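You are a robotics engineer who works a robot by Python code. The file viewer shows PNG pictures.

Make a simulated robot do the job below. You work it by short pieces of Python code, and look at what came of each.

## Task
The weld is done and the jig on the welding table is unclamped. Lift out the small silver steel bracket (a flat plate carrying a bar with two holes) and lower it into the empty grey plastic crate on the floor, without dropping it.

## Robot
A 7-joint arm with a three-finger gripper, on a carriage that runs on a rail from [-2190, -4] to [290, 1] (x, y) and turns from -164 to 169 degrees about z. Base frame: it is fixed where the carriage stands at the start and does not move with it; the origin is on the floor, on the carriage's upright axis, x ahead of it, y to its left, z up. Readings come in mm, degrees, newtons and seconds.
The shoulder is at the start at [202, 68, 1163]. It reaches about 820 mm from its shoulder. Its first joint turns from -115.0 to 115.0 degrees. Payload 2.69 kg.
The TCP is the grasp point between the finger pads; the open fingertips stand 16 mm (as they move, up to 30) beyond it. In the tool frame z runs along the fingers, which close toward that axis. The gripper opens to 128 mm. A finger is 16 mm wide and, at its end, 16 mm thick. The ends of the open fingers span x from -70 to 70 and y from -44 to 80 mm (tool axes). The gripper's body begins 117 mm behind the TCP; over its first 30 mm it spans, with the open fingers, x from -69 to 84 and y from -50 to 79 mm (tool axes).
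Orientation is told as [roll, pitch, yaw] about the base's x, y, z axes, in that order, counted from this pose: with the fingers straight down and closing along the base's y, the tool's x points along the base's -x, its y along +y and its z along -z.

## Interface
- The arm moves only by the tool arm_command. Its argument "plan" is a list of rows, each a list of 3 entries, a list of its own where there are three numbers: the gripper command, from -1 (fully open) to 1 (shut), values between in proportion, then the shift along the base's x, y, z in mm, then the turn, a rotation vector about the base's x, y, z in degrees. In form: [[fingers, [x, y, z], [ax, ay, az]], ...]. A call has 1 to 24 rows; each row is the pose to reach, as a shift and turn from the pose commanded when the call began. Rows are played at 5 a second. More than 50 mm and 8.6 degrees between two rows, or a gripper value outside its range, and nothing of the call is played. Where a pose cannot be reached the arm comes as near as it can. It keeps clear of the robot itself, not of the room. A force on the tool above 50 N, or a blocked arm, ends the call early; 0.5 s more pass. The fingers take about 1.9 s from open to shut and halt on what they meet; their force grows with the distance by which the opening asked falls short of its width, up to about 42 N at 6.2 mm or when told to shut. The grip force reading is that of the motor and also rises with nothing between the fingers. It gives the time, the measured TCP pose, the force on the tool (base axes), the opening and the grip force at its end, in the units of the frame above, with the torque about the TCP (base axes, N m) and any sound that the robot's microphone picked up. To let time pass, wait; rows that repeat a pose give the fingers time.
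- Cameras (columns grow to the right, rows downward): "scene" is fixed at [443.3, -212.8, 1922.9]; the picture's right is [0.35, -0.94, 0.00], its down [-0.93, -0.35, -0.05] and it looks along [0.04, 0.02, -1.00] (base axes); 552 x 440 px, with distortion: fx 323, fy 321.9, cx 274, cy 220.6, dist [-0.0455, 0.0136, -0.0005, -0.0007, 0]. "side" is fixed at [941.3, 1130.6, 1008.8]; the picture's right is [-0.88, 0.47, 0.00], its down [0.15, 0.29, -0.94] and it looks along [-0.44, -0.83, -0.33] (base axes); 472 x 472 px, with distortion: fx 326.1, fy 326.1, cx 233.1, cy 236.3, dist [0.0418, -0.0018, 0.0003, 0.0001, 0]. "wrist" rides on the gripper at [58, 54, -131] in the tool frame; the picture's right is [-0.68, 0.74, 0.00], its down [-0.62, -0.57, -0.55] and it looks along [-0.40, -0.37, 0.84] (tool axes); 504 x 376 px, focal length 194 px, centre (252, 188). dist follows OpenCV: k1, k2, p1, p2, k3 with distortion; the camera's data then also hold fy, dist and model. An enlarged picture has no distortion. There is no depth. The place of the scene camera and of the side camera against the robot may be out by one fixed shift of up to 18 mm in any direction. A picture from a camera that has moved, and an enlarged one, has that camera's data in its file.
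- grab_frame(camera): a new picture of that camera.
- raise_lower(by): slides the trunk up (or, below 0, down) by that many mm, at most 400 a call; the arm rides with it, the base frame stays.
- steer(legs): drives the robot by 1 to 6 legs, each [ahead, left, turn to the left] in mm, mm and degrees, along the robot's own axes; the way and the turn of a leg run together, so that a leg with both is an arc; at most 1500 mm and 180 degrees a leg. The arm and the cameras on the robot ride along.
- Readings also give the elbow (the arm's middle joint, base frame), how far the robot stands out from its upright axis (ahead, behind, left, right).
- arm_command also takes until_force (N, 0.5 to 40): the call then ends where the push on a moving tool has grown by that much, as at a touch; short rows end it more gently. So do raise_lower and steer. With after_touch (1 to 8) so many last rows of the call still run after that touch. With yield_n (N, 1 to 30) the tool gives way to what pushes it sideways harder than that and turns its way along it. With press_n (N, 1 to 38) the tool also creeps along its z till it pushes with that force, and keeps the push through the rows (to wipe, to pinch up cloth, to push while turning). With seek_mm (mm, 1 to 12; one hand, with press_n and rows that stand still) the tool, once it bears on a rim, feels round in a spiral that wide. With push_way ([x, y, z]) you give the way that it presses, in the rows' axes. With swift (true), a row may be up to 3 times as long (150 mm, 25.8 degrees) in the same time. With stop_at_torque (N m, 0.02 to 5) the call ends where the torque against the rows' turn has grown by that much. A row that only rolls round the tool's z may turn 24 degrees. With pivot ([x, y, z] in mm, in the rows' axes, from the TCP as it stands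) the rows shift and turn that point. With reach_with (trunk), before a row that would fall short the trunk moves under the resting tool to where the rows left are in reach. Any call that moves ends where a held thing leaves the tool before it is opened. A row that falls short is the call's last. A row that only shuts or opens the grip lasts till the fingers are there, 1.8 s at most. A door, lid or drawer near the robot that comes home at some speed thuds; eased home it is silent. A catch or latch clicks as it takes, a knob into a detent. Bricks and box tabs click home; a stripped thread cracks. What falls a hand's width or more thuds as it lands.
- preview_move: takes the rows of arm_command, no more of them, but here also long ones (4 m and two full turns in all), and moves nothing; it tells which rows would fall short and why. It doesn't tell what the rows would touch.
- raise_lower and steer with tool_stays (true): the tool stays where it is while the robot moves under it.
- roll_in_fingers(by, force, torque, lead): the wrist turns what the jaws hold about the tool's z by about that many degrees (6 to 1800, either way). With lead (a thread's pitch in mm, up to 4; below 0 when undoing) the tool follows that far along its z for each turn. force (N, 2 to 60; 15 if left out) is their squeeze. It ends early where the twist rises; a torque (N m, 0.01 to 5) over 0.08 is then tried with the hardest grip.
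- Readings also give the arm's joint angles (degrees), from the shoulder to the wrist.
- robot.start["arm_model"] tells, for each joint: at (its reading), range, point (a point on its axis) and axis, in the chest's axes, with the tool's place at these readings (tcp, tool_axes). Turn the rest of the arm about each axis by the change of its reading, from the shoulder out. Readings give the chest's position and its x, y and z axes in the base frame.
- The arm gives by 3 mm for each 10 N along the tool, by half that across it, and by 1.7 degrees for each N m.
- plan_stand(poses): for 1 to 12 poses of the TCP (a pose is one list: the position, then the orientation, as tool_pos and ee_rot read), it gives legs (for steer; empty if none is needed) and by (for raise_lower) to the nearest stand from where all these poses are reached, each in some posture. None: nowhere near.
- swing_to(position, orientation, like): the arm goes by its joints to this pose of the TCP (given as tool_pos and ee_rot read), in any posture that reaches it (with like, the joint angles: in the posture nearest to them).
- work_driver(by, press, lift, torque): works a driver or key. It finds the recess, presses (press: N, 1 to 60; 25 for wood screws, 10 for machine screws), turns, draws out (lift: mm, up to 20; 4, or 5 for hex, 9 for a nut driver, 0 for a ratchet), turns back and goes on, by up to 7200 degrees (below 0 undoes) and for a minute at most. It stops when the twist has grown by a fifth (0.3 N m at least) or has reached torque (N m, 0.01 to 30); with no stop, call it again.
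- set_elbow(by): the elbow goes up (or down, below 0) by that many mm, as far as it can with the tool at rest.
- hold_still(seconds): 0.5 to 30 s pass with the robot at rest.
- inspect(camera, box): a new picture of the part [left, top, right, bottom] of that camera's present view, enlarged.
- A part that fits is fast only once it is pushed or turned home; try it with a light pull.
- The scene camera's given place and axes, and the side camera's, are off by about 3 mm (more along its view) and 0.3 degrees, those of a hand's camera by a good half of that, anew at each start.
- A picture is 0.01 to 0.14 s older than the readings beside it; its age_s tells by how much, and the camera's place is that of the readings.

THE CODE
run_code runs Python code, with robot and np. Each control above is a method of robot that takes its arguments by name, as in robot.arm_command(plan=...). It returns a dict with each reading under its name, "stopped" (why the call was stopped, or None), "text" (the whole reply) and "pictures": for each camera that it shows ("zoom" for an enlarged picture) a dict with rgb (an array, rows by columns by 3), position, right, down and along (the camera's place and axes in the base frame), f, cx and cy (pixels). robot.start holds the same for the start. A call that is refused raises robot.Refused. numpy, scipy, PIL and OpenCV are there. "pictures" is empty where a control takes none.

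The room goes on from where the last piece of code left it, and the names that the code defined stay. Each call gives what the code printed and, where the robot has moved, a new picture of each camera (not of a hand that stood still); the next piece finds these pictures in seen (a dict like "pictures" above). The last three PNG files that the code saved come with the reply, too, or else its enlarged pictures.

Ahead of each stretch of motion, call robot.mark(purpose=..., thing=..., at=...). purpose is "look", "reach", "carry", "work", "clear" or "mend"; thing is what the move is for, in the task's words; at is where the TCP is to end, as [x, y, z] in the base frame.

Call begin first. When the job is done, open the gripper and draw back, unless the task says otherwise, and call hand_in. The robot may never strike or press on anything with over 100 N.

Request:
begin()

```text
The code runs in /workdir/runs/start0.
t: 0.0
tool_pos: [470.6, 269.4, 1187.8]
ee_rot: [-0.1, 0.1, 0.1]
force: [-0.9, 0.2, 0.2]
ft_torque: [0.03, 0.0, 0.01]
finger_gap: 127.9
grip_force: 0.0
joint angles: [-25.6, -11.3, 13.4, 81.4, -32.0, 102.8, 4.9]
elbow: [282.2, 127.5, 1451.9]
trunk travel left (down, up): [-800.0, 190.0]
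robot x, y, heading: [-0.1, -1.3, 0.0]
stands out: [551.0, 2400.0, 358.0, 219.0]
chest position: [-0.9, 0.5, 1181.6]
chest axes: [[1.0, 0.0, 0.0], [0.0, 1.0, 0.0], [0.0, 0.0, 1.0]]
at 0 s; pictures: scene, wrist, side
```

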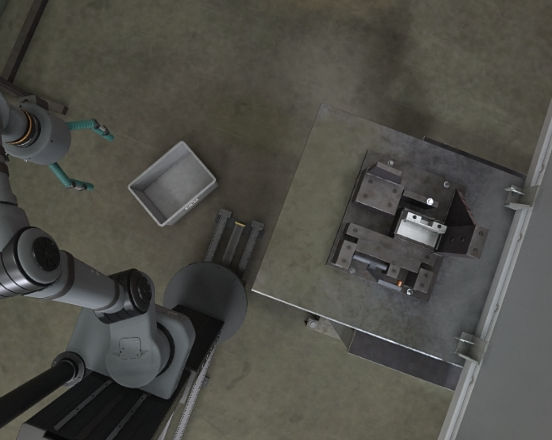

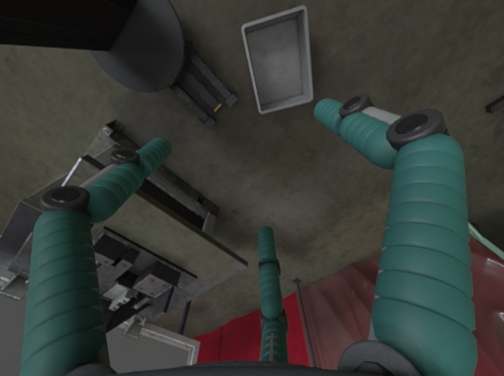

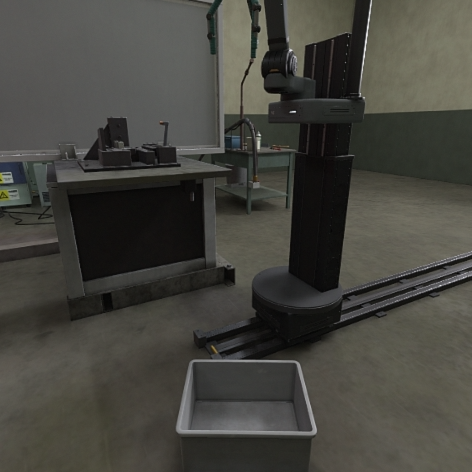

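```python
print(robot.start.keys())
print(robot.start['arm_model'])
print(robot.start['text'])
for k,v in robot.start['pictures'].items():
    print(k,{a:b for a,b in v.items() if a!='rgb'})
r1=robot.inspect(camera='scene',box=[320,140,500,320])
r2=robot.inspect(camera='scene',box=[385,190,465,270])
r3=robot.inspect(camera='side',box=[70,100,190,190])
for r in (r1,r2,r3):
    print({a:b for a,b in r['pictures']['zoom'].items() if a!='rgb'}, r['pictures']['zoom']['rgb'].shape)
```

```text
dict_keys(['stopped', 'text', 't', 'tool_pos', 'ee_rot', 'force', 'ft_torque', 'finger_gap', 'grip_force', 'joint angles', 'elbow', 'trunk travel left (down, up)', 'robot x, y, heading', 'stands out', 'chest position', 'chest axes', 'pictures', 'arm_model'])
{'at': [-25.57, -11.35, 13.43, 81.38, -32.04, 102.77, 4.9], 'range': [[-112.0, 112.0], [-135.0, 135.0], [-18.0, 155.0], [2.0, 147.0], [-164.0, 164.0], [-164.0, 164.0], [-172.0, 172.0]], 'point': [[60.0, 0.0, -100.0], [201.6, 67.8, -20.0], [201.6, 67.8, 0.0], [282.3, 128.3, 271.2], [344.1, 174.7, 299.9], [470.3, 269.6, 286.6], [470.3, 269.6, 216.6]], 'axis': [[0.0, 0.0, -1.0], [0.0, 0.0, -1.0], [-0.6006, 0.7995, 0.0], [-0.6006, 0.7995, 0.0], [0.7967, 0.5985, -0.0839], [-0.0732, 0.8631, -0.4997], [0.0001, 0.0006, -1.0]], 'slides': [False, False, False, False, False, False, False], 'tcp': [470.4, 269.8, 6.6], 'tool_axes': [[-1.0, 0.0008, -0.0001], [0.0008, 1.0, 0.0006], [0.0001, 0.0006, -1.0]]}
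t: 0.0
tool_pos: [470.6, 269.4, 1187.8]
ee_rot: [-0.1, 0.1, 0.1]
force: [-0.9, 0.2, 0.2]
ft_torque: [0.03, 0.0, 0.01]
finger_gap: 127.9
grip_force: 0.0
joint angles: [-25.6, -11.3, 13.4, 81.4, -32.0, 102.8, 4.9]
elbow: [282.2, 127.5, 1451.9]
trunk travel left (down, up): [-800.0, 190.0]
robot x, y, heading: [-0.1, -1.3, 0.0]
stands out: [551.0, 2400.0, 358.0, 219.0]
chest position: [-0.9, 0.5, 1181.6]
chest axes: [[1.0, 0.0, 0.0], [0.0, 1.0, 0.0], [0.0, 0.0, 1.0]]
scene {'position': array([ 443.3, -212.8, 1922.9]), 'right': array([ 0.3522, -0.9359,  0.    ]), 'down': array([-0.9349, -0.3518, -0.047 ]), 'along': array([ 0.044 ,  0.0165, -0.9989]), 'f': 323.0, 'cx': 274.0, 'cy': 220.6, 'fy': 321.9, 'dist': array([-0.0455,  0.0136, -0.0005, -0.0007,  0.    ]), 'model': 'radial', 'age_s': 0.017}
wrist {'position': array([ 412.5,  322.3, 1319.9]), 'right': array([6.763e-01, 7.366e-01, 1.000e-04]), 'down': array([ 0.6157, -0.5655,  0.5487]), 'along': array([ 0.4043, -0.3711, -0.836 ]), 'f': 194.2, 'cx': 252.0, 'cy': 188.0, 'age_s': 0.045}
side {'position': array([ 941.3, 1130.6, 1008.8]), 'right': array([-0.8837,  0.468 ,  0.    ]), 'down': array([ 0.1542,  0.2911, -0.9442]), 'along': array([-0.4419, -0.8344, -0.3294]), 'f': 326.1, 'cx': 233.1, 'cy': 236.3, 'fy': 326.1, 'dist': array([ 0.0418, -0.0018,  0.0003,  0.0001,  0.    ]), 'model': 'radial', 'age_s': 0.028}
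{'position': array([ 443.3, -212.8, 1922.9]), 'right': array([ 0.3522, -0.9359,  0.    ]), 'down': array([-0.9349, -0.3518, -0.047 ]), 'along': array([ 0.044 ,  0.0165, -0.9989]), 'f': 773.6, 'cx': -56.8, 'cy': 197.8, 'age_s': 0.017} (443, 552, 3)
{'position': array([ 443.3, -212.8, 1922.9]), 'right': array([ 0.3522, -0.9359,  0.    ]), 'down': array([-0.9349, -0.3518, -0.047 ]), 'along': array([ 0.044 ,  0.0165, -0.9989]), 'f': 1753.0, 'cx': -554.4, 'cy': 169.1, 'age_s': 0.017} (443, 552, 3)
{'position': array([ 941.3, 1130.6, 1008.8]), 'right': array([-0.8837,  0.468 ,  0.    ]), 'down': array([ 0.1542,  0.2911, -0.9442]), 'along': array([-0.4419, -0.8344, -0.3294]), 'f': 1298.2, 'cx': 642.3, 'cy': 596.4, 'age_s': 0.028} (472, 472, 3)
at 0 s; pictures: 002_zoom.png, 003_zoom.png, 004_zoom.png
```

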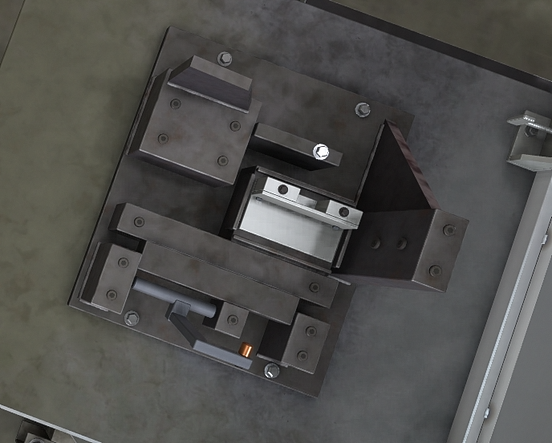

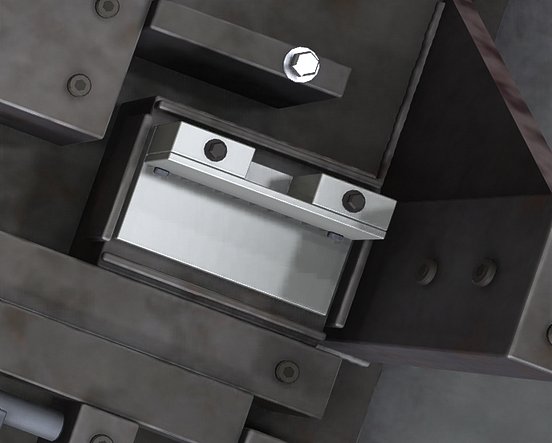

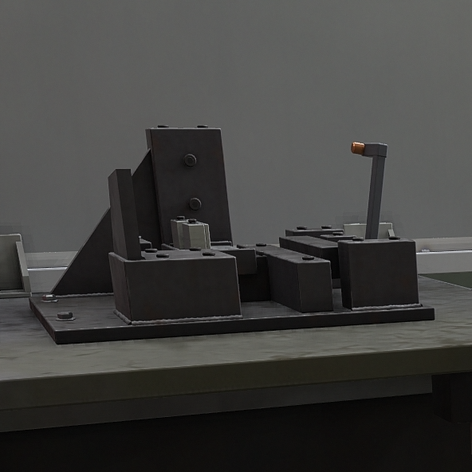

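```python
import cv2
from PIL import Image
def save(p,name,s=2,gain=1):
    im=np.clip(((p['rgb']/255.)**(1/gain))*255,0,255).astype(np.uint8)
    Image.fromarray(im).resize((im.shape[1]*s,im.shape[0]*s),Image.LANCZOS).save(name)
Z={}
Z['sb']=robot.inspect(camera='scene',box=[385,195,465,265])['pictures']['zoom']
Z['db']=robot.inspect(camera='side',box=[88,115,166,180])['pictures']['zoom']
Z['dj']=robot.inspect(camera='side',box=[70,100,190,190])['pictures']['zoom']
Z['sj']=robot.inspect(camera='scene',box=[320,140,500,320])['pictures']['zoom']
for k in Z: print(k,{a:b for a,b in Z[k].items() if a!='rgb'}, Z[k]['rgb'].shape)
save(Z['sb'],'a.png',2,1.3);save(Z['db'],'b.png',2,1.6);save(Z['sj'],'c.png',2,1.5)
```

```text
sb {'position': array([ 443.3, -212.8, 1922.9]), 'right': array([ 0.3522, -0.9359,  0.    ]), 'down': array([-0.9349, -0.3518, -0.047 ]), 'along': array([ 0.044 ,  0.0165, -0.9989]), 'f': 2004.0, 'cx': -673.2, 'cy': 161.3, 'age_s': 0.017} (443, 552, 3)
db {'position': array([ 941.3, 1130.6, 1008.8]), 'right': array([-0.8837,  0.468 ,  0.    ]), 'down': array([ 0.1542,  0.2911, -0.9442]), 'along': array([-0.4419, -0.8344, -0.3294]), 'f': 1993.6, 'cx': 879.0, 'cy': 774.8, 'age_s': 0.028} (472, 472, 3)
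dj {'position': array([ 941.3, 1130.6, 1008.8]), 'right': array([-0.8837,  0.468 ,  0.    ]), 'down': array([ 0.1542,  0.2911, -0.9442]), 'along': array([-0.4419, -0.8344, -0.3294]), 'f': 1298.2, 'cx': 642.3, 'cy': 596.4, 'age_s': 0.028} (472, 472, 3)
sj {'position': array([ 443.3, -212.8, 1922.9]), 'right': array([ 0.3522, -0.9359,  0.    ]), 'down': array([-0.9349, -0.3518, -0.047 ]), 'along': array([ 0.044 ,  0.0165, -0.9989]), 'f': 773.6, 'cx': -56.8, 'cy': 197.8, 'age_s': 0.017} (443, 552, 3)
at 0 s; pictures: a.png, b.png, c.png
```

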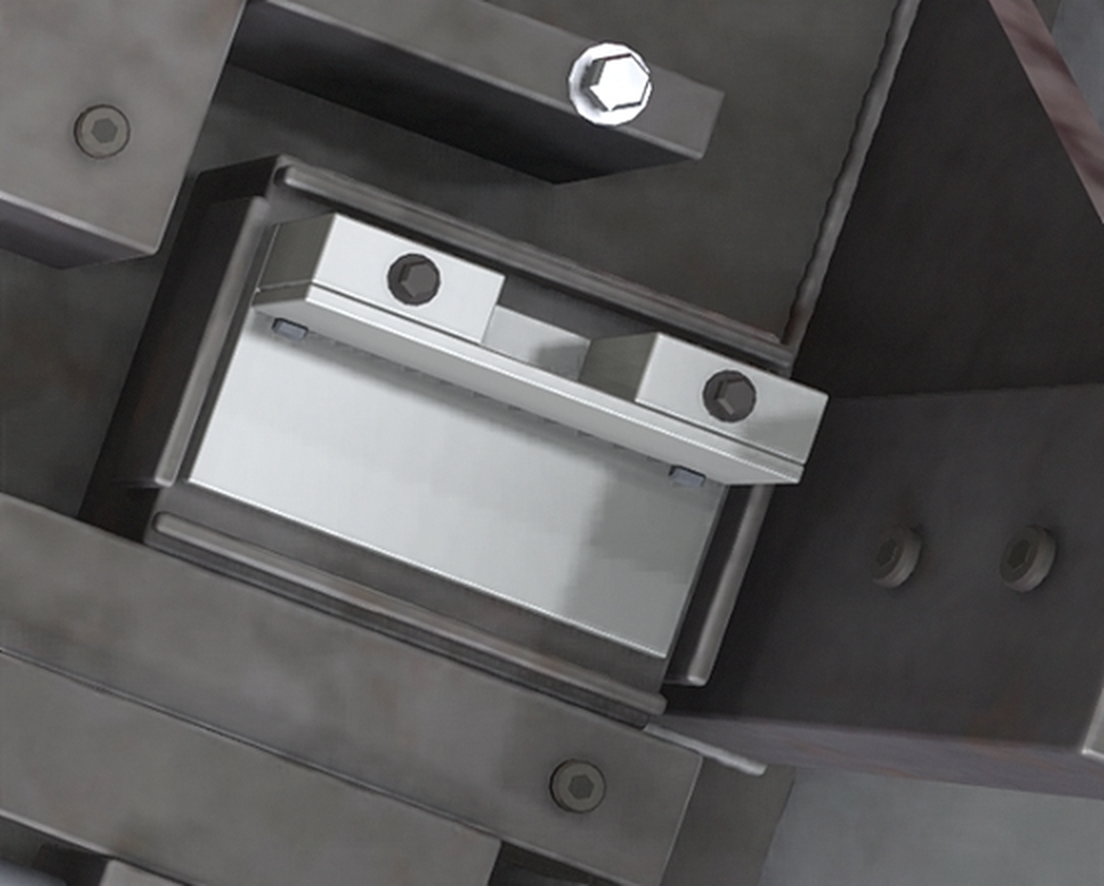

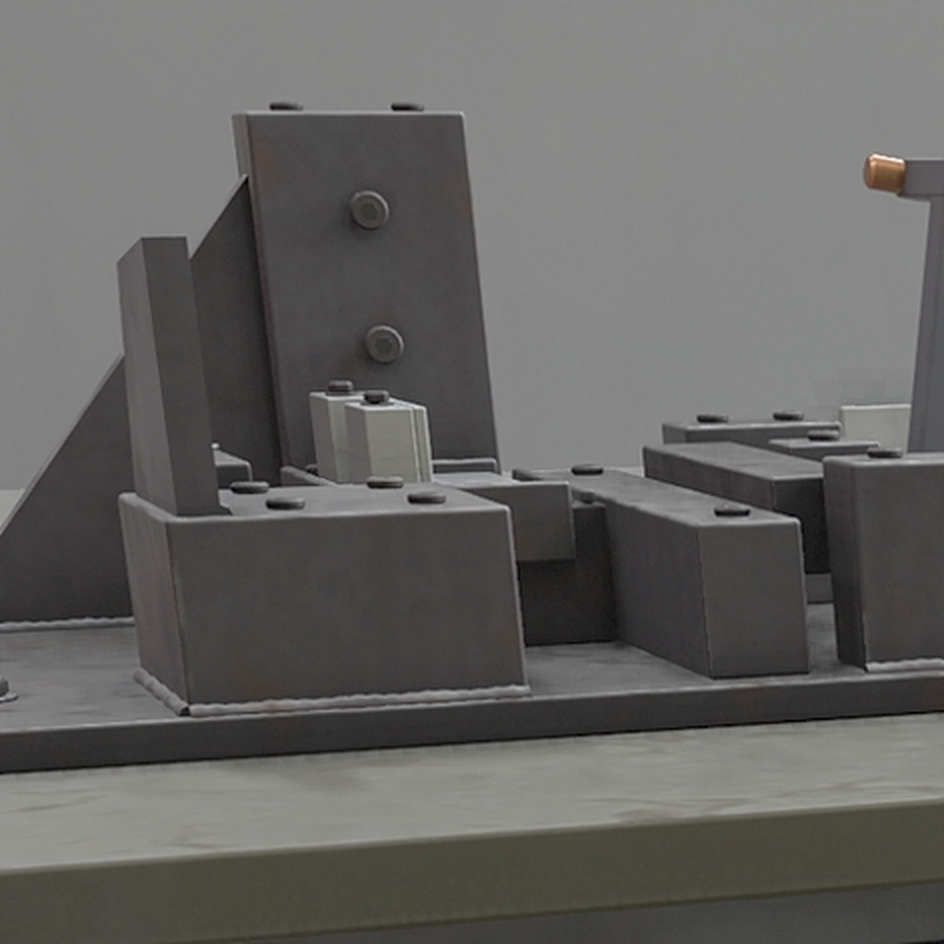

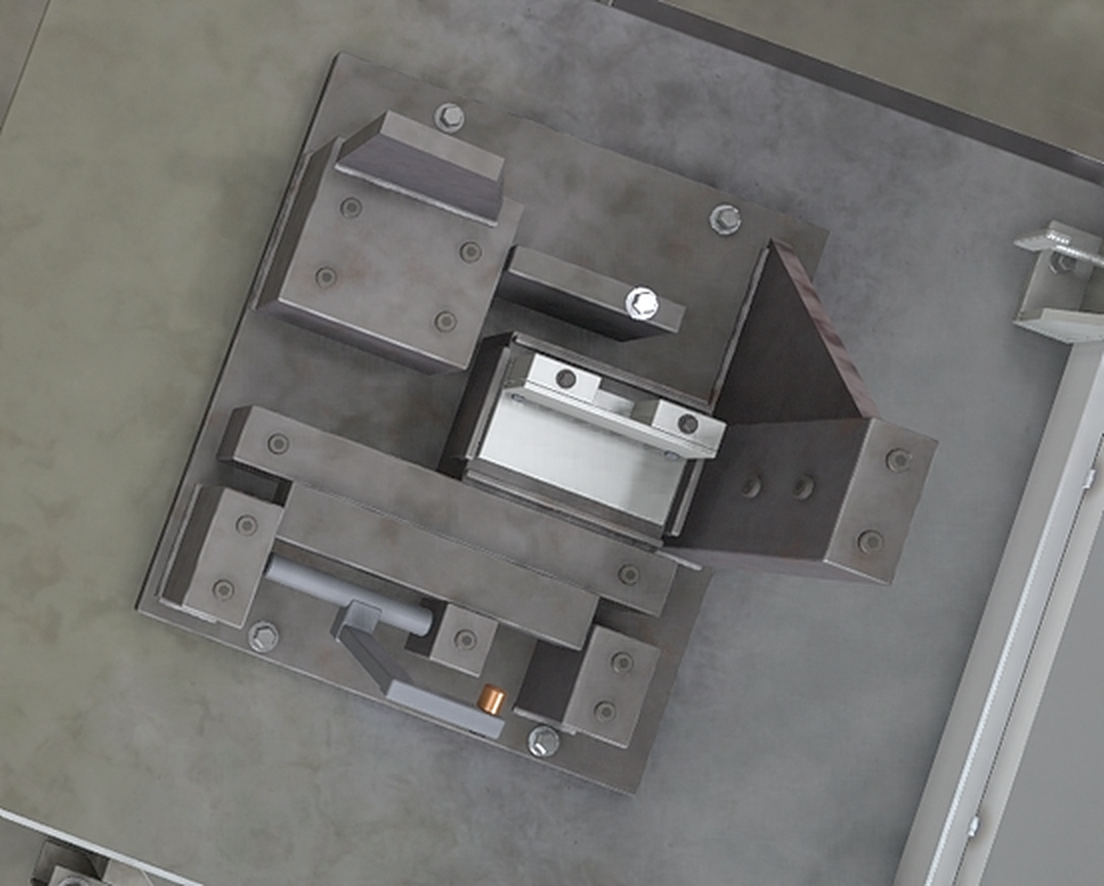

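```python
def ray(p,u,v,s=1):
    if s!=1:
        u=(u+.5)/s-.5; v=(v+.5)/s-.5
    if 'dist' in p:
        K=np.array([[p['f'],0,p['cx']],[0,p.get('fy',p['f']),p['cy']],[0,0,1]])
        x,y=cv2.undistortPoints(np.array([[[u,v]]],float),K,np.array(p['dist'])).ravel()
    else:
        x=(u-p['cx'])/p['f'];y=(v-p['cy'])/p['f']
    d=p['along']+x*p['right']+y*p['down']
    return np.array(p['position'],float),d/np.linalg.norm(d)
def tri(*rs):
    A=np.zeros((3,3));b=np.zeros(3)
    for o,d in rs:
        M=np.eye(3)-np.outer(d,d);A+=M;b+=M@o
    X=np.linalg.solve(A,b)
    return X.round(1),[round(float(np.linalg.norm(np.cross(X-o,d))),1) for o,d in rs]
def onz(r,z):
    o,d=r;return (o+d*(z-o[2])/d[2]).round(1)
def proj(p,X,s=1):
    d=np.array(X,float)-p['position'];x=d@p['right']/(d@p['along']);y=d@p['down']/(d@p['along'])
    if 'dist' in p:
        k=p['dist'];r2=x*x+y*y;f=1+k[0]*r2+k[1]*r2*r2
        x,y=x*f+2*k[2]*x*y+k[3]*(r2+2*x*x),y*f+k[2]*(r2+2*y*y)+2*k[3]*x*y
    return np.array([(x*p['f']+p['cx']+.5)*s-.5,(y*p.get('fy',p['f'])+p['cy']+.5)*s-.5])
def T(n,a,pa,b,pb): print(n,*tri(ray(Z[a],*pa,2),ray(Z[b],*pb,2)))
T('bolt near','sb',(415,279),'db',(376,393))
T('bolt far','sb',(731,396),'db',(340,383))
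T('bar top near +x','sb',(336,213),'db',(361,407))
T('bar top near -x','sb',(306,299),'db',(427,407))
T('bar top far +x','sb',(828,396),'db',(309,394))
T('tower bolt','sj',(898,459),'db',(286,103))
T('tower bolt','sj',(869,541),'db',(407,104))
T('tower c','sj',(873,418),'db',(246,113))
T('tower c','sj',(824,561),'db',(464,113))
T('block c','sj',(278,299),'db',(509,506))
T('fin c','sj',(388,112),'db',(141,238))
T('fin c','sj',(380,134),'db',(186,238))
T('copper','sj',(492,697),'db',(882,172))
T('long bar c','sj',(252,405),'db',(698,524))
T('long bar c','sj',(234,459),'db',(800,519))
T('base c','sj',(137,609),'dj',(868,616))
T('base c','sj',(338,53),'dj',(110,664))
```

```text
bolt near [ 652.6 -605.2  920.1] [0.7, 0.7]
bolt far [ 652.7 -688.9  920.2] [0.7, 0.7]
bar top near +x [ 662.4 -582.7  915.9] [0.4, 0.4]
bar top near -x [ 638.2 -582.7  915.6] [1.6, 1.6]
bar top far +x [ 662.1 -714.2  914.9] [1.0, 1.0]
tower bolt [ 652.1 -755.  1031.8] [1.5, 1.5]
tower bolt [ 602.1 -754.8 1031.5] [1.1, 1.1]
tower c [ 671.  -736.6 1027.4] [1.0, 1.0]
tower c [ 582.5 -736.4 1027.8] [1.4, 1.4]
block c [ 641.4 -418.2  888.7] [0.9, 0.9]
fin c [ 755.7 -423.4  983.1] [0.5, 0.5]
fin c [ 741.  -423.4  983. ] [0.7, 0.7]
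copper [ 442.3 -593.6 1003.8] [0.9, 0.9]
long bar c [ 570.  -428.4  878.6] [0.5, 0.5]
long bar c [ 531.2 -429.3  878.9] [0.9, 0.9]
base c [ 412.3 -413.6  819.5] [0.7, 0.7]
base c [ 839.  -412.2  817.8] [0.1, 0.1]
at 0 s; pictures: none, as the robot has not moved
```

```python
Z['sc']=robot.inspect(camera='scene',box=[115,130,235,235])['pictures']['zoom']
Z['dc']=robot.inspect(camera='side',box=[165,335,325,471])['pictures']['zoom']
Z['wc']=robot.inspect(camera='wrist',box=[200,0,360,125])['pictures']['zoom']
save(Z['sc'],'a.png',2,1.3);save(Z['dc'],'b.png',2,1.3);save(Z['wc'],'c.png',2,1.3)
```

```text
at 0 s; pictures: a.png, b.png, c.png
```

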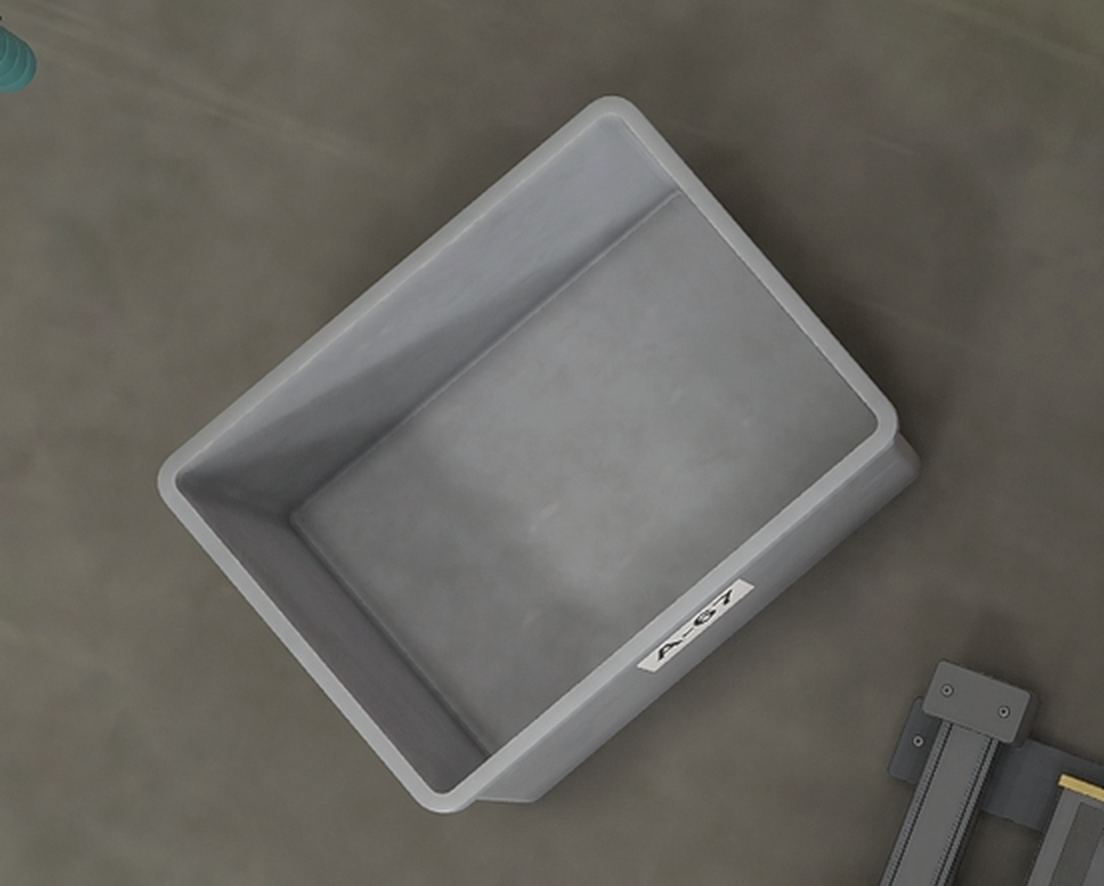

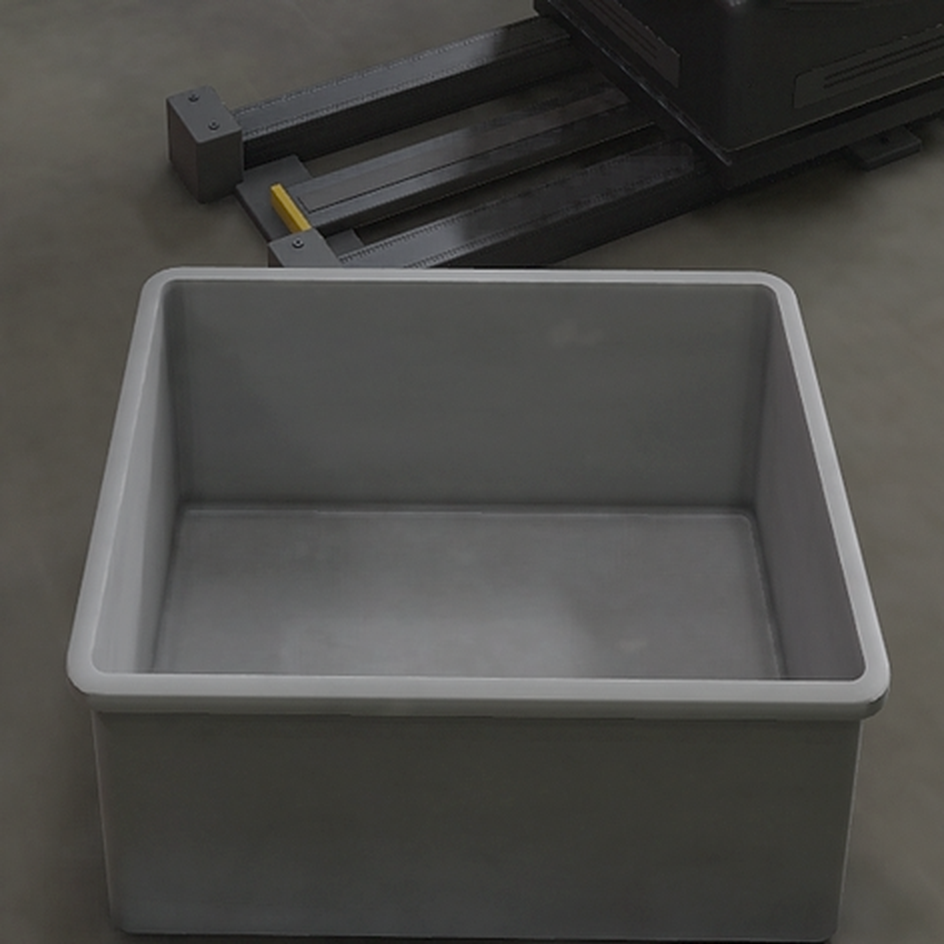

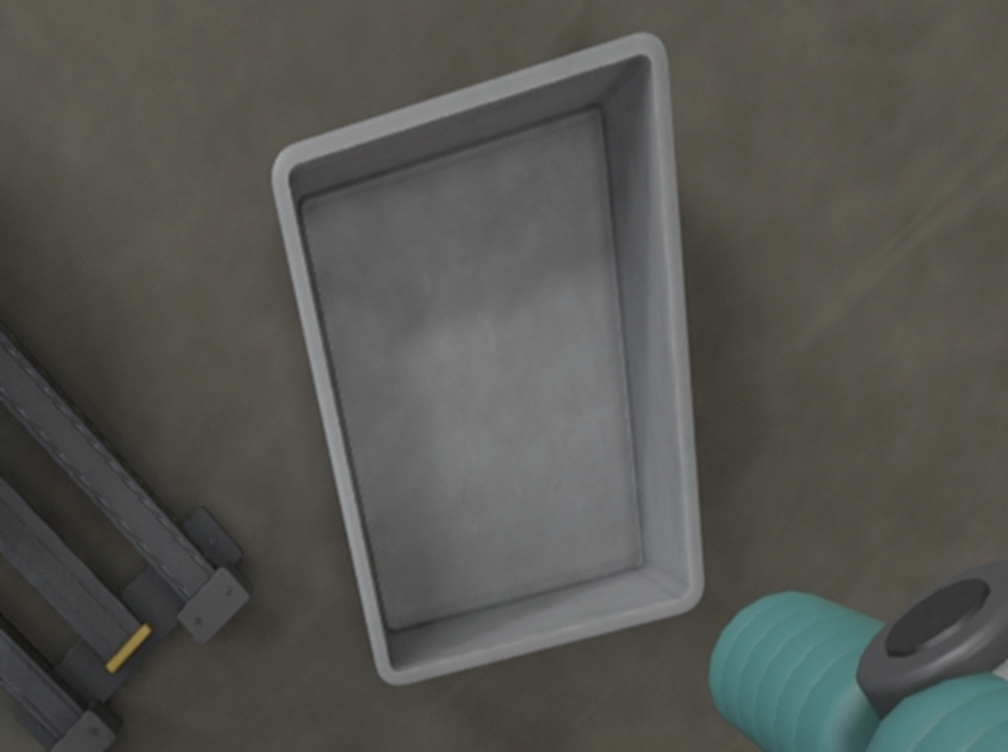

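```python
S=dict(A=(611,113),B=(879,427),C=(443,794),D=(176,483))
D_=dict(B=(166,282),C=(775,287),D=(861,677),A=(97,671))
W=dict(D=(648,55),C=(291,170),B=(392,669),A=(687,595))
for k in 'ABCD':
    X,e=tri(ray(Z['sc'],*S[k],2),ray(Z['dc'],*D_[k],2))
    print(k,X,e, 'wrist on z',onz(ray(Z['wc'],*W[k],2),X[2]), 'wrist on z-10',onz(ray(Z['wc'],*W[k],2),X[2]-10))
print('floor D',tri(ray(Z['sc'],293,518,2),ray(Z['wc'],602,109,2)))
for z in (0,5,10):
    print(z,onz(ray(Z['sc'],293,518,2),z),onz(ray(Z['wc'],602,109,2),z),onz(ray(Z['dc'],750,513,2),z),onz(ray(Z['dc'],186,509,2),z), onz(ray(Z['wc'],303,203,2),z))
T('rail bolt','sc',(1004,712),'dc',(298,243))
print(onz(ray(Z['wc'],199,622,2),60),onz(ray(Z['wc'],228,591,2),60))
save(robot.start['pictures']['wrist'],'a.png',2,1.3)
Z['wj']=robot.inspect(camera='wrist',box=[0,190,200,350])['pictures']['zoom']
save(Z['wj'],'b.png',2,1.5)
Z['sg']=robot.inspect(camera='scene',box=[0,80,150,220])['pictures']['zoom']
save(Z['sg'],'c.png',2,1.3)
```

```text
A [742.1 440.2 185.3] [0.4, 0.4] wrist on z [751.1 436.8 185.3] wrist on z-10 [754.1 437.8 175.3]
B [611.8 200.7 184.9] [1.6, 1.6] wrist on z [620.4 201.6 184.9] wrist on z-10 [622.3 200.5 174.9]
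C [286.4 379.7 185.7] [1.2, 1.2] wrist on z [299.3 380.3 185.7] wrist on z-10 [298.3 380.8 175.7]
D [416.3 615.6 184.8] [1.9, 1.9] wrist on z [427.4 615.5 184.8] wrist on z-10 [427.5 618.1 174.8]
floor D (array([424.9, 609.3,  19.3]), [6.9, 6.9])
0 [417.8 616.6   0. ] [431.9 614.5   0. ] [284.4 371.9   0. ] [606.4 197.7   0. ] [304.4 381.9   0. ]
5 [417.9 614.4   5. ] [431.9 613.4   5. ] [287.6 375.7   5. ] [608.  202.3   5. ] [304.8 381.7   5. ]
10 [417.9 612.3  10. ] [431.8 612.3  10. ] [290.9 379.4  10. ] [609.7 207.   10. ] [305.3 381.4  10. ]
rail bolt [467.2  76.   69.1] [0.7, 0.7]
[478.7  75.1  60. ] [478.3 116.9  60. ]
at 0 s; pictures: a.png, b.png, c.png
```

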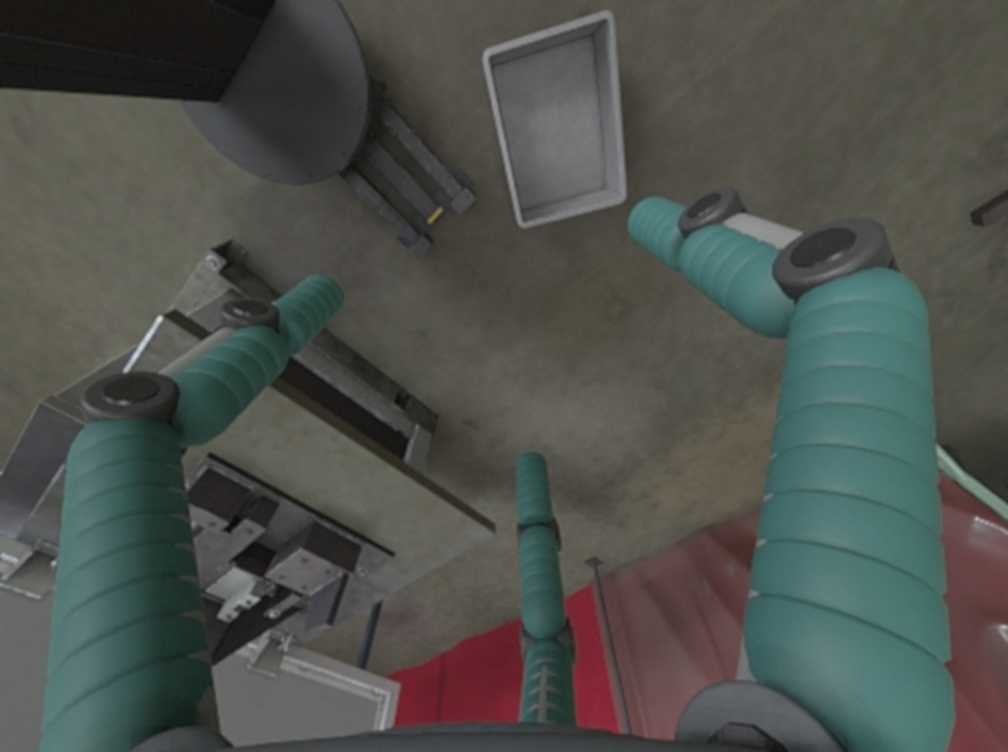

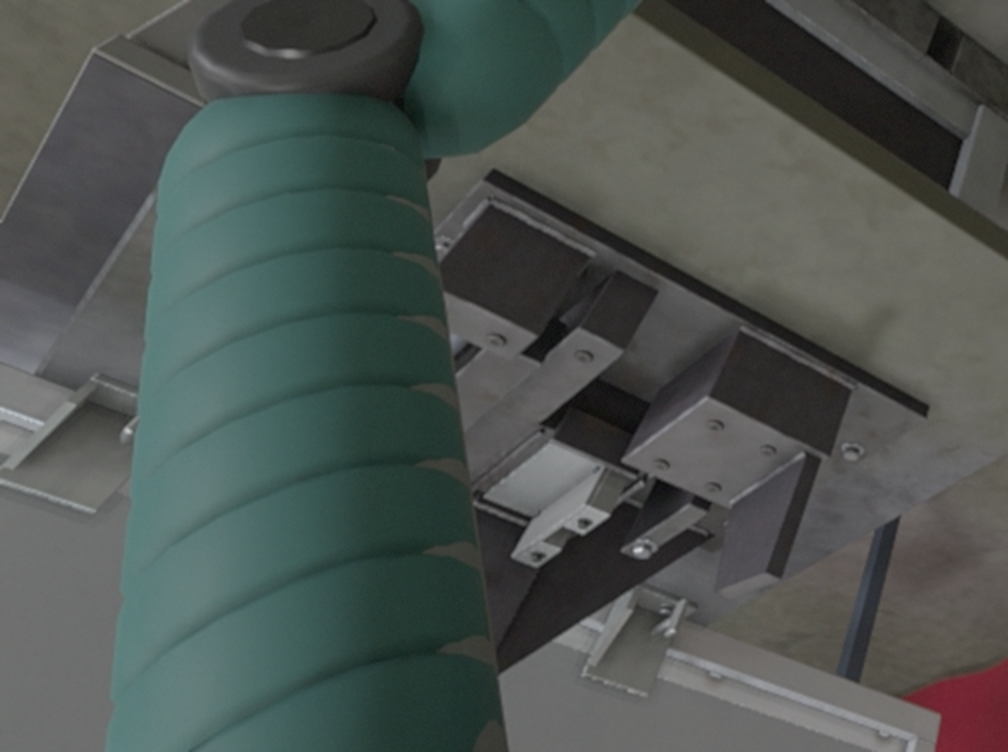

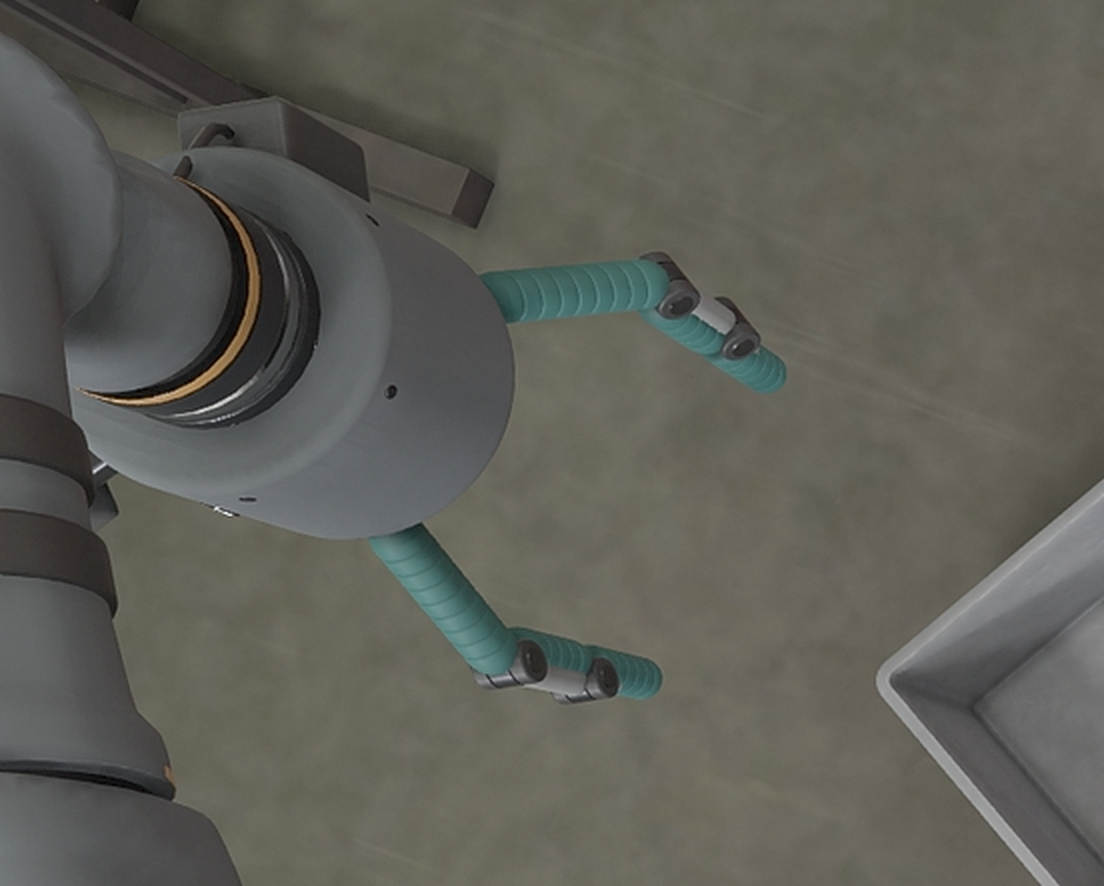

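```python
sb=Z['sb']
def P(u,v,z): return onz(ray(sb,u,v,2),z)
for n,p in dict(n1=(336,213),n2=(503,273),n3=(480,342),n4=(310,285),u1=(306,299),u2=(801,481),f1=(660,333),f2=(828,396),f3=(805,464),f4=(635,401)).items(): print(n,P(*p,915.5))
def vert(top,bot,z=915.5):
    X=P(*top,z)
    return tri((X,np.array([0,0,1.])),ray(sb,*bot,2))
print('bar bottom -x near',vert((306,299),(254,305)))
print('bar bottom +x near',vert((336,213),(277,222)))
print('notch floor',vert((660,333),(592,340)))
for z in (875,880,885):
    print(z,[P(*p,z) for p in [(190,481),(664,657),(250,308),(725,487),(286,176),(780,352),(163,521),(657,705),(259,203),(165,480),(700,680)]])
print('notch',[P(*p,890) for p in [(497,305),(590,339),(577,380)]])
sc0=robot.start['pictures']['scene'];sd0=robot.start['pictures']['side']
print('table',tri(ray(sc0,252,290),ray(sd0,231,171)),tri(ray(sc0,322,103),ray(sd0,58,183)))
# shift
wj=Z['wj']
pairs=[((652.6,-605.2,920.1),(585,523)),((652.7,-688.9,920.2),(538,555)),((641.4,-418.2,888.7),(711,395)),((570,-428.4,878.6),(656,289)),((531.2,-429.3,878.9),(617,271)),((412.3,-413.6,819.5),(486,179)),((839,-412.2,817.8),(925,416))]
obs=[(np.array(X),ray(wj,*uv,2)) for X,uv in pairs]
for k,X in dict(A=(742.1,440.2,185.3),B=(611.8,200.7,184.9),C=(286.4,379.7,185.7),D=(416.3,615.6,184.8)).items(): obs.append((np.array(X),ray(Z['wc'],*W[k],2)))
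print('shift',tri(*[(o-X,d) for X,(o,d) in obs]))
Z['sb2']=robot.inspect(camera='side',box=[108,135,140,162])['pictures']['zoom']
save(Z['sb2'],'a.png',2,1.6)
Z['wb']=robot.inspect(camera='wrist',box=[80,265,150,318])['pictures']['zoom']
save(Z['wb'],'b.png',2,1.4)
Z['dg']=robot.inspect(camera='side',box=[190,0,380,190])['pictures']['zoom']
save(Z['dg'],'c.png',2,1.4)
```

```text
n1 [ 662.9 -583.   915.5]
n2 [ 663.4 -627.4  915.5]
n3 [ 645.  -627.7  915.5]
n4 [ 643.5 -582.9  915.5]
u1 [ 639.8 -583.1  915.5]
u2 [ 640.4 -714.8  915.5]
f1 [ 663.1 -669.4  915.5]
f2 [ 663.  -714.1  915.5]
f3 [ 644.8 -714.3  915.5]
f4 [ 644.7 -669.1  915.5]
bar bottom -x near (array([ 639.9, -583.1,  882.8]), [0.1, 0.1])
bar bottom +x near (array([ 663.1, -582.9,  878.9]), [0.2, 0.2])
notch floor (array([ 663. , -669.5,  879.9]), [0.1, 0.1])
875 [array([ 592.1, -585.6,  875. ]), array([ 592.5, -716.6,  875. ]), array([ 640.3, -585.1,  875. ]), array([ 639.9, -716.9,  875. ]), array([ 676.3, -582.3,  875. ]), array([ 678.3, -718.7,  875. ]), array([ 579.8, -582.5,  875. ]), array([ 580., -719.,  875.]), array([ 667.1, -578.1,  875. ]), array([ 590.1, -579.4,  875. ]), array([ 590.1, -727.4,  875. ])]
880 [array([ 591.4, -583.8,  880. ]), array([ 591.7, -714.2,  880. ]), array([ 639.4, -583.3,  880. ]), array([ 638.9, -714.5,  880. ]), array([ 675.2, -580.6,  880. ]), array([ 677.2, -716.3,  880. ]), array([ 579.2, -580.7,  880. ]), array([ 579.4, -716.6,  880. ]), array([ 666. , -576.3,  880. ]), array([ 589.4, -577.6,  880. ]), array([ 589.4, -724.9,  880. ])]
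885 [array([ 590.7, -582. ,  885. ]), array([ 591. , -711.8,  885. ]), array([ 638.4, -581.5,  885. ]), array([ 638. , -712.1,  885. ]), array([ 674.1, -578.8,  885. ]), array([ 676. , -713.9,  885. ]), array([ 578.5, -579. ,  885. ]), array([ 578.7, -714.2,  885. ]), array([ 665. , -574.6,  885. ]), array([ 588.7, -575.9,  885. ]), array([ 588.7, -722.5,  885. ])]
notch [array([ 660.7, -639.2,  890. ]), array([ 660.8, -664.5,  890. ]), array([ 649.7, -664.9,  890. ])]
table (array([ 241.6, -208.5,  798.7]), [1.3, 1.3]) (array([ 945.1, -206.1,  800.2]), [1.8, 1.8])
shift (array([  9.8,   2.4, -18. ]), [13.4, 13.1, 11.4, 35.3, 33.4, 11.5, 13.6, 6.1, 4.0, 1.6, 2.6])
at 0 s; pictures: a.png, b.png, c.png
```

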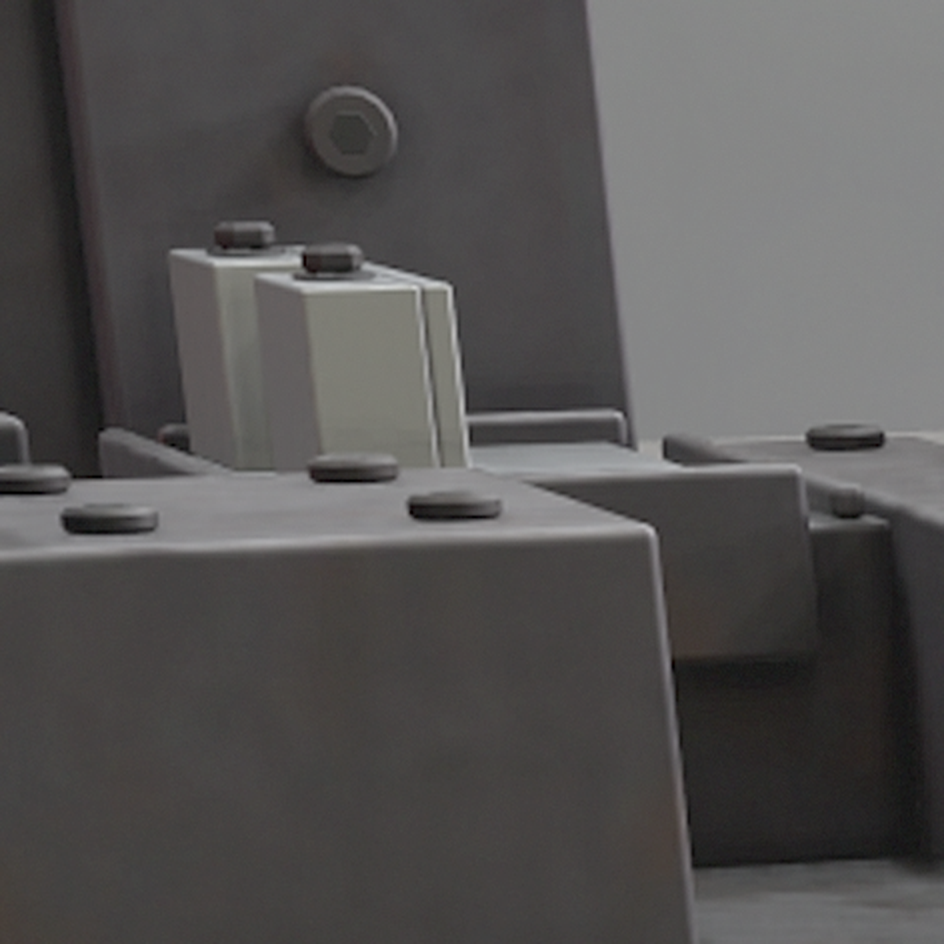

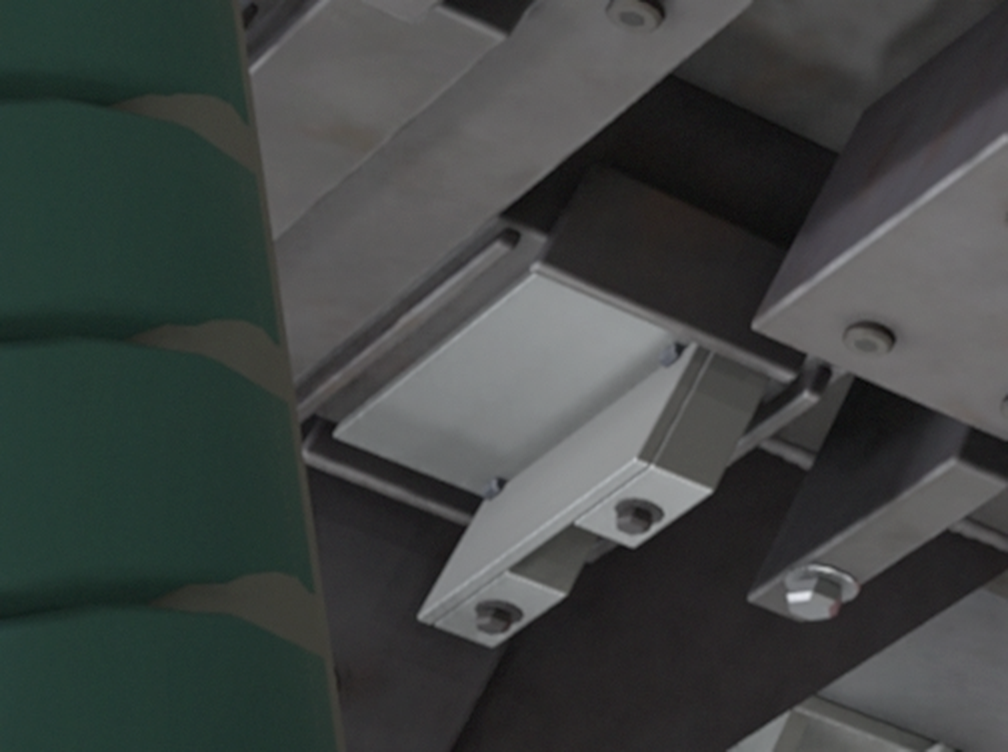

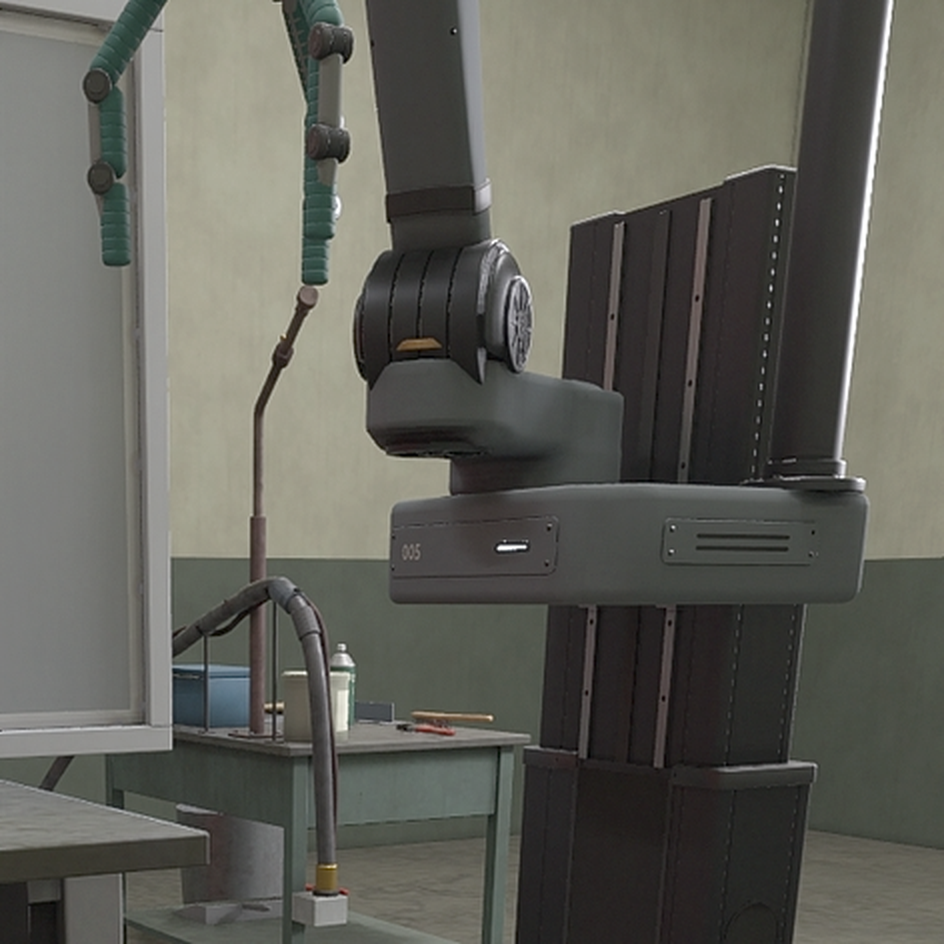

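```python
pairs=[((652.6,-605.2,920.1),(585,523)),((652.7,-688.9,920.2),(538,555)),((641.4,-418.2,888.7),(711,395)),((570,-428.4,878.6),(623,349)),((531.2,-429.3,878.9),(580,325)),((412.3,-413.6,819.5),(486,179)),((839,-412.2,817.8),(925,416))]
obs=[(np.array(X),ray(wj,*uv,2)) for X,uv in pairs]
for k,X in dict(A=(742.1,440.2,185.3),B=(611.8,200.7,184.9),C=(286.4,379.7,185.7),D=(416.3,615.6,184.8)).items(): obs.append((np.array(X),ray(Z['wc'],*W[k],2)))
print('shift',tri(*[(o-X,d) for X,(o,d) in obs]))
print('table base',[onz(ray(sd0,*p),0) for p in [(235,285),(70,320)]], onz(ray(sc0,305,322),100))
from scipy.spatial.transform import Rotation as Ro
def rpy(R): return R.as_euler('xyz',degrees=True).round(2).tolist()
for lean in (0,6,10,14):
    R=Ro.from_euler('x',-lean,degrees=True)*Ro.from_euler('z',-90,degrees=True)
    print(lean,rpy(R),R.apply([0,0,-1]).round(2),robot.plan_stand(poses=[[649,-648,915]+rpy(R),[649,-640,1000]+rpy(R)])['text'])
print(robot.plan_stand(poses=[[525,409,45,0,-10,9]])['text'])
Z['dt']=robot.inspect(camera='side',box=[150,150,370,370])['pictures']['zoom']
save(Z['dt'],'a.png',2,1.6)
Z['st']=robot.inspect(camera='scene',box=[0,230,360,439])['pictures']['zoom']
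save(Z['st'],'b.png',2,1.6)
```

```text
shift (array([ 9.7, -0.4, -5.4]), [0.8, 1.3, 1.8, 2.6, 1.6, 0.5, 2.3, 2.6, 0.7, 2.9, 2.2])
table base [array([  31.7, -560.4,    0. ]), array([1000.9, -629. ,    0. ])] [  51.1 -546.   100. ]
0 [0.0, 0.0, -90.0] [ 0.  0. -1.] legs: None
by: None
6 [0.0, -6.0, -90.0] [ 0.   -0.1  -0.99] legs: [[287.4, 0.5, 0.0], [0.0, 0.0, -90.0]]
by: 100.0
10 [-0.0, -10.0, -90.0] [ 0.   -0.17 -0.98] legs: [[287.4, 0.5, 0.0], [0.0, 0.0, -60.0]]
by: 100.0
14 [-0.0, -14.0, -90.0] [ 0.   -0.24 -0.97] legs: [[287.4, 0.5, 0.0], [0.0, 0.0, -60.0]]
by: 100.0
legs: [[73.3, 0.1, 0.0]]
by: -700.0
at 0 s; pictures: scene, wrist, side, a.png, b.png
```

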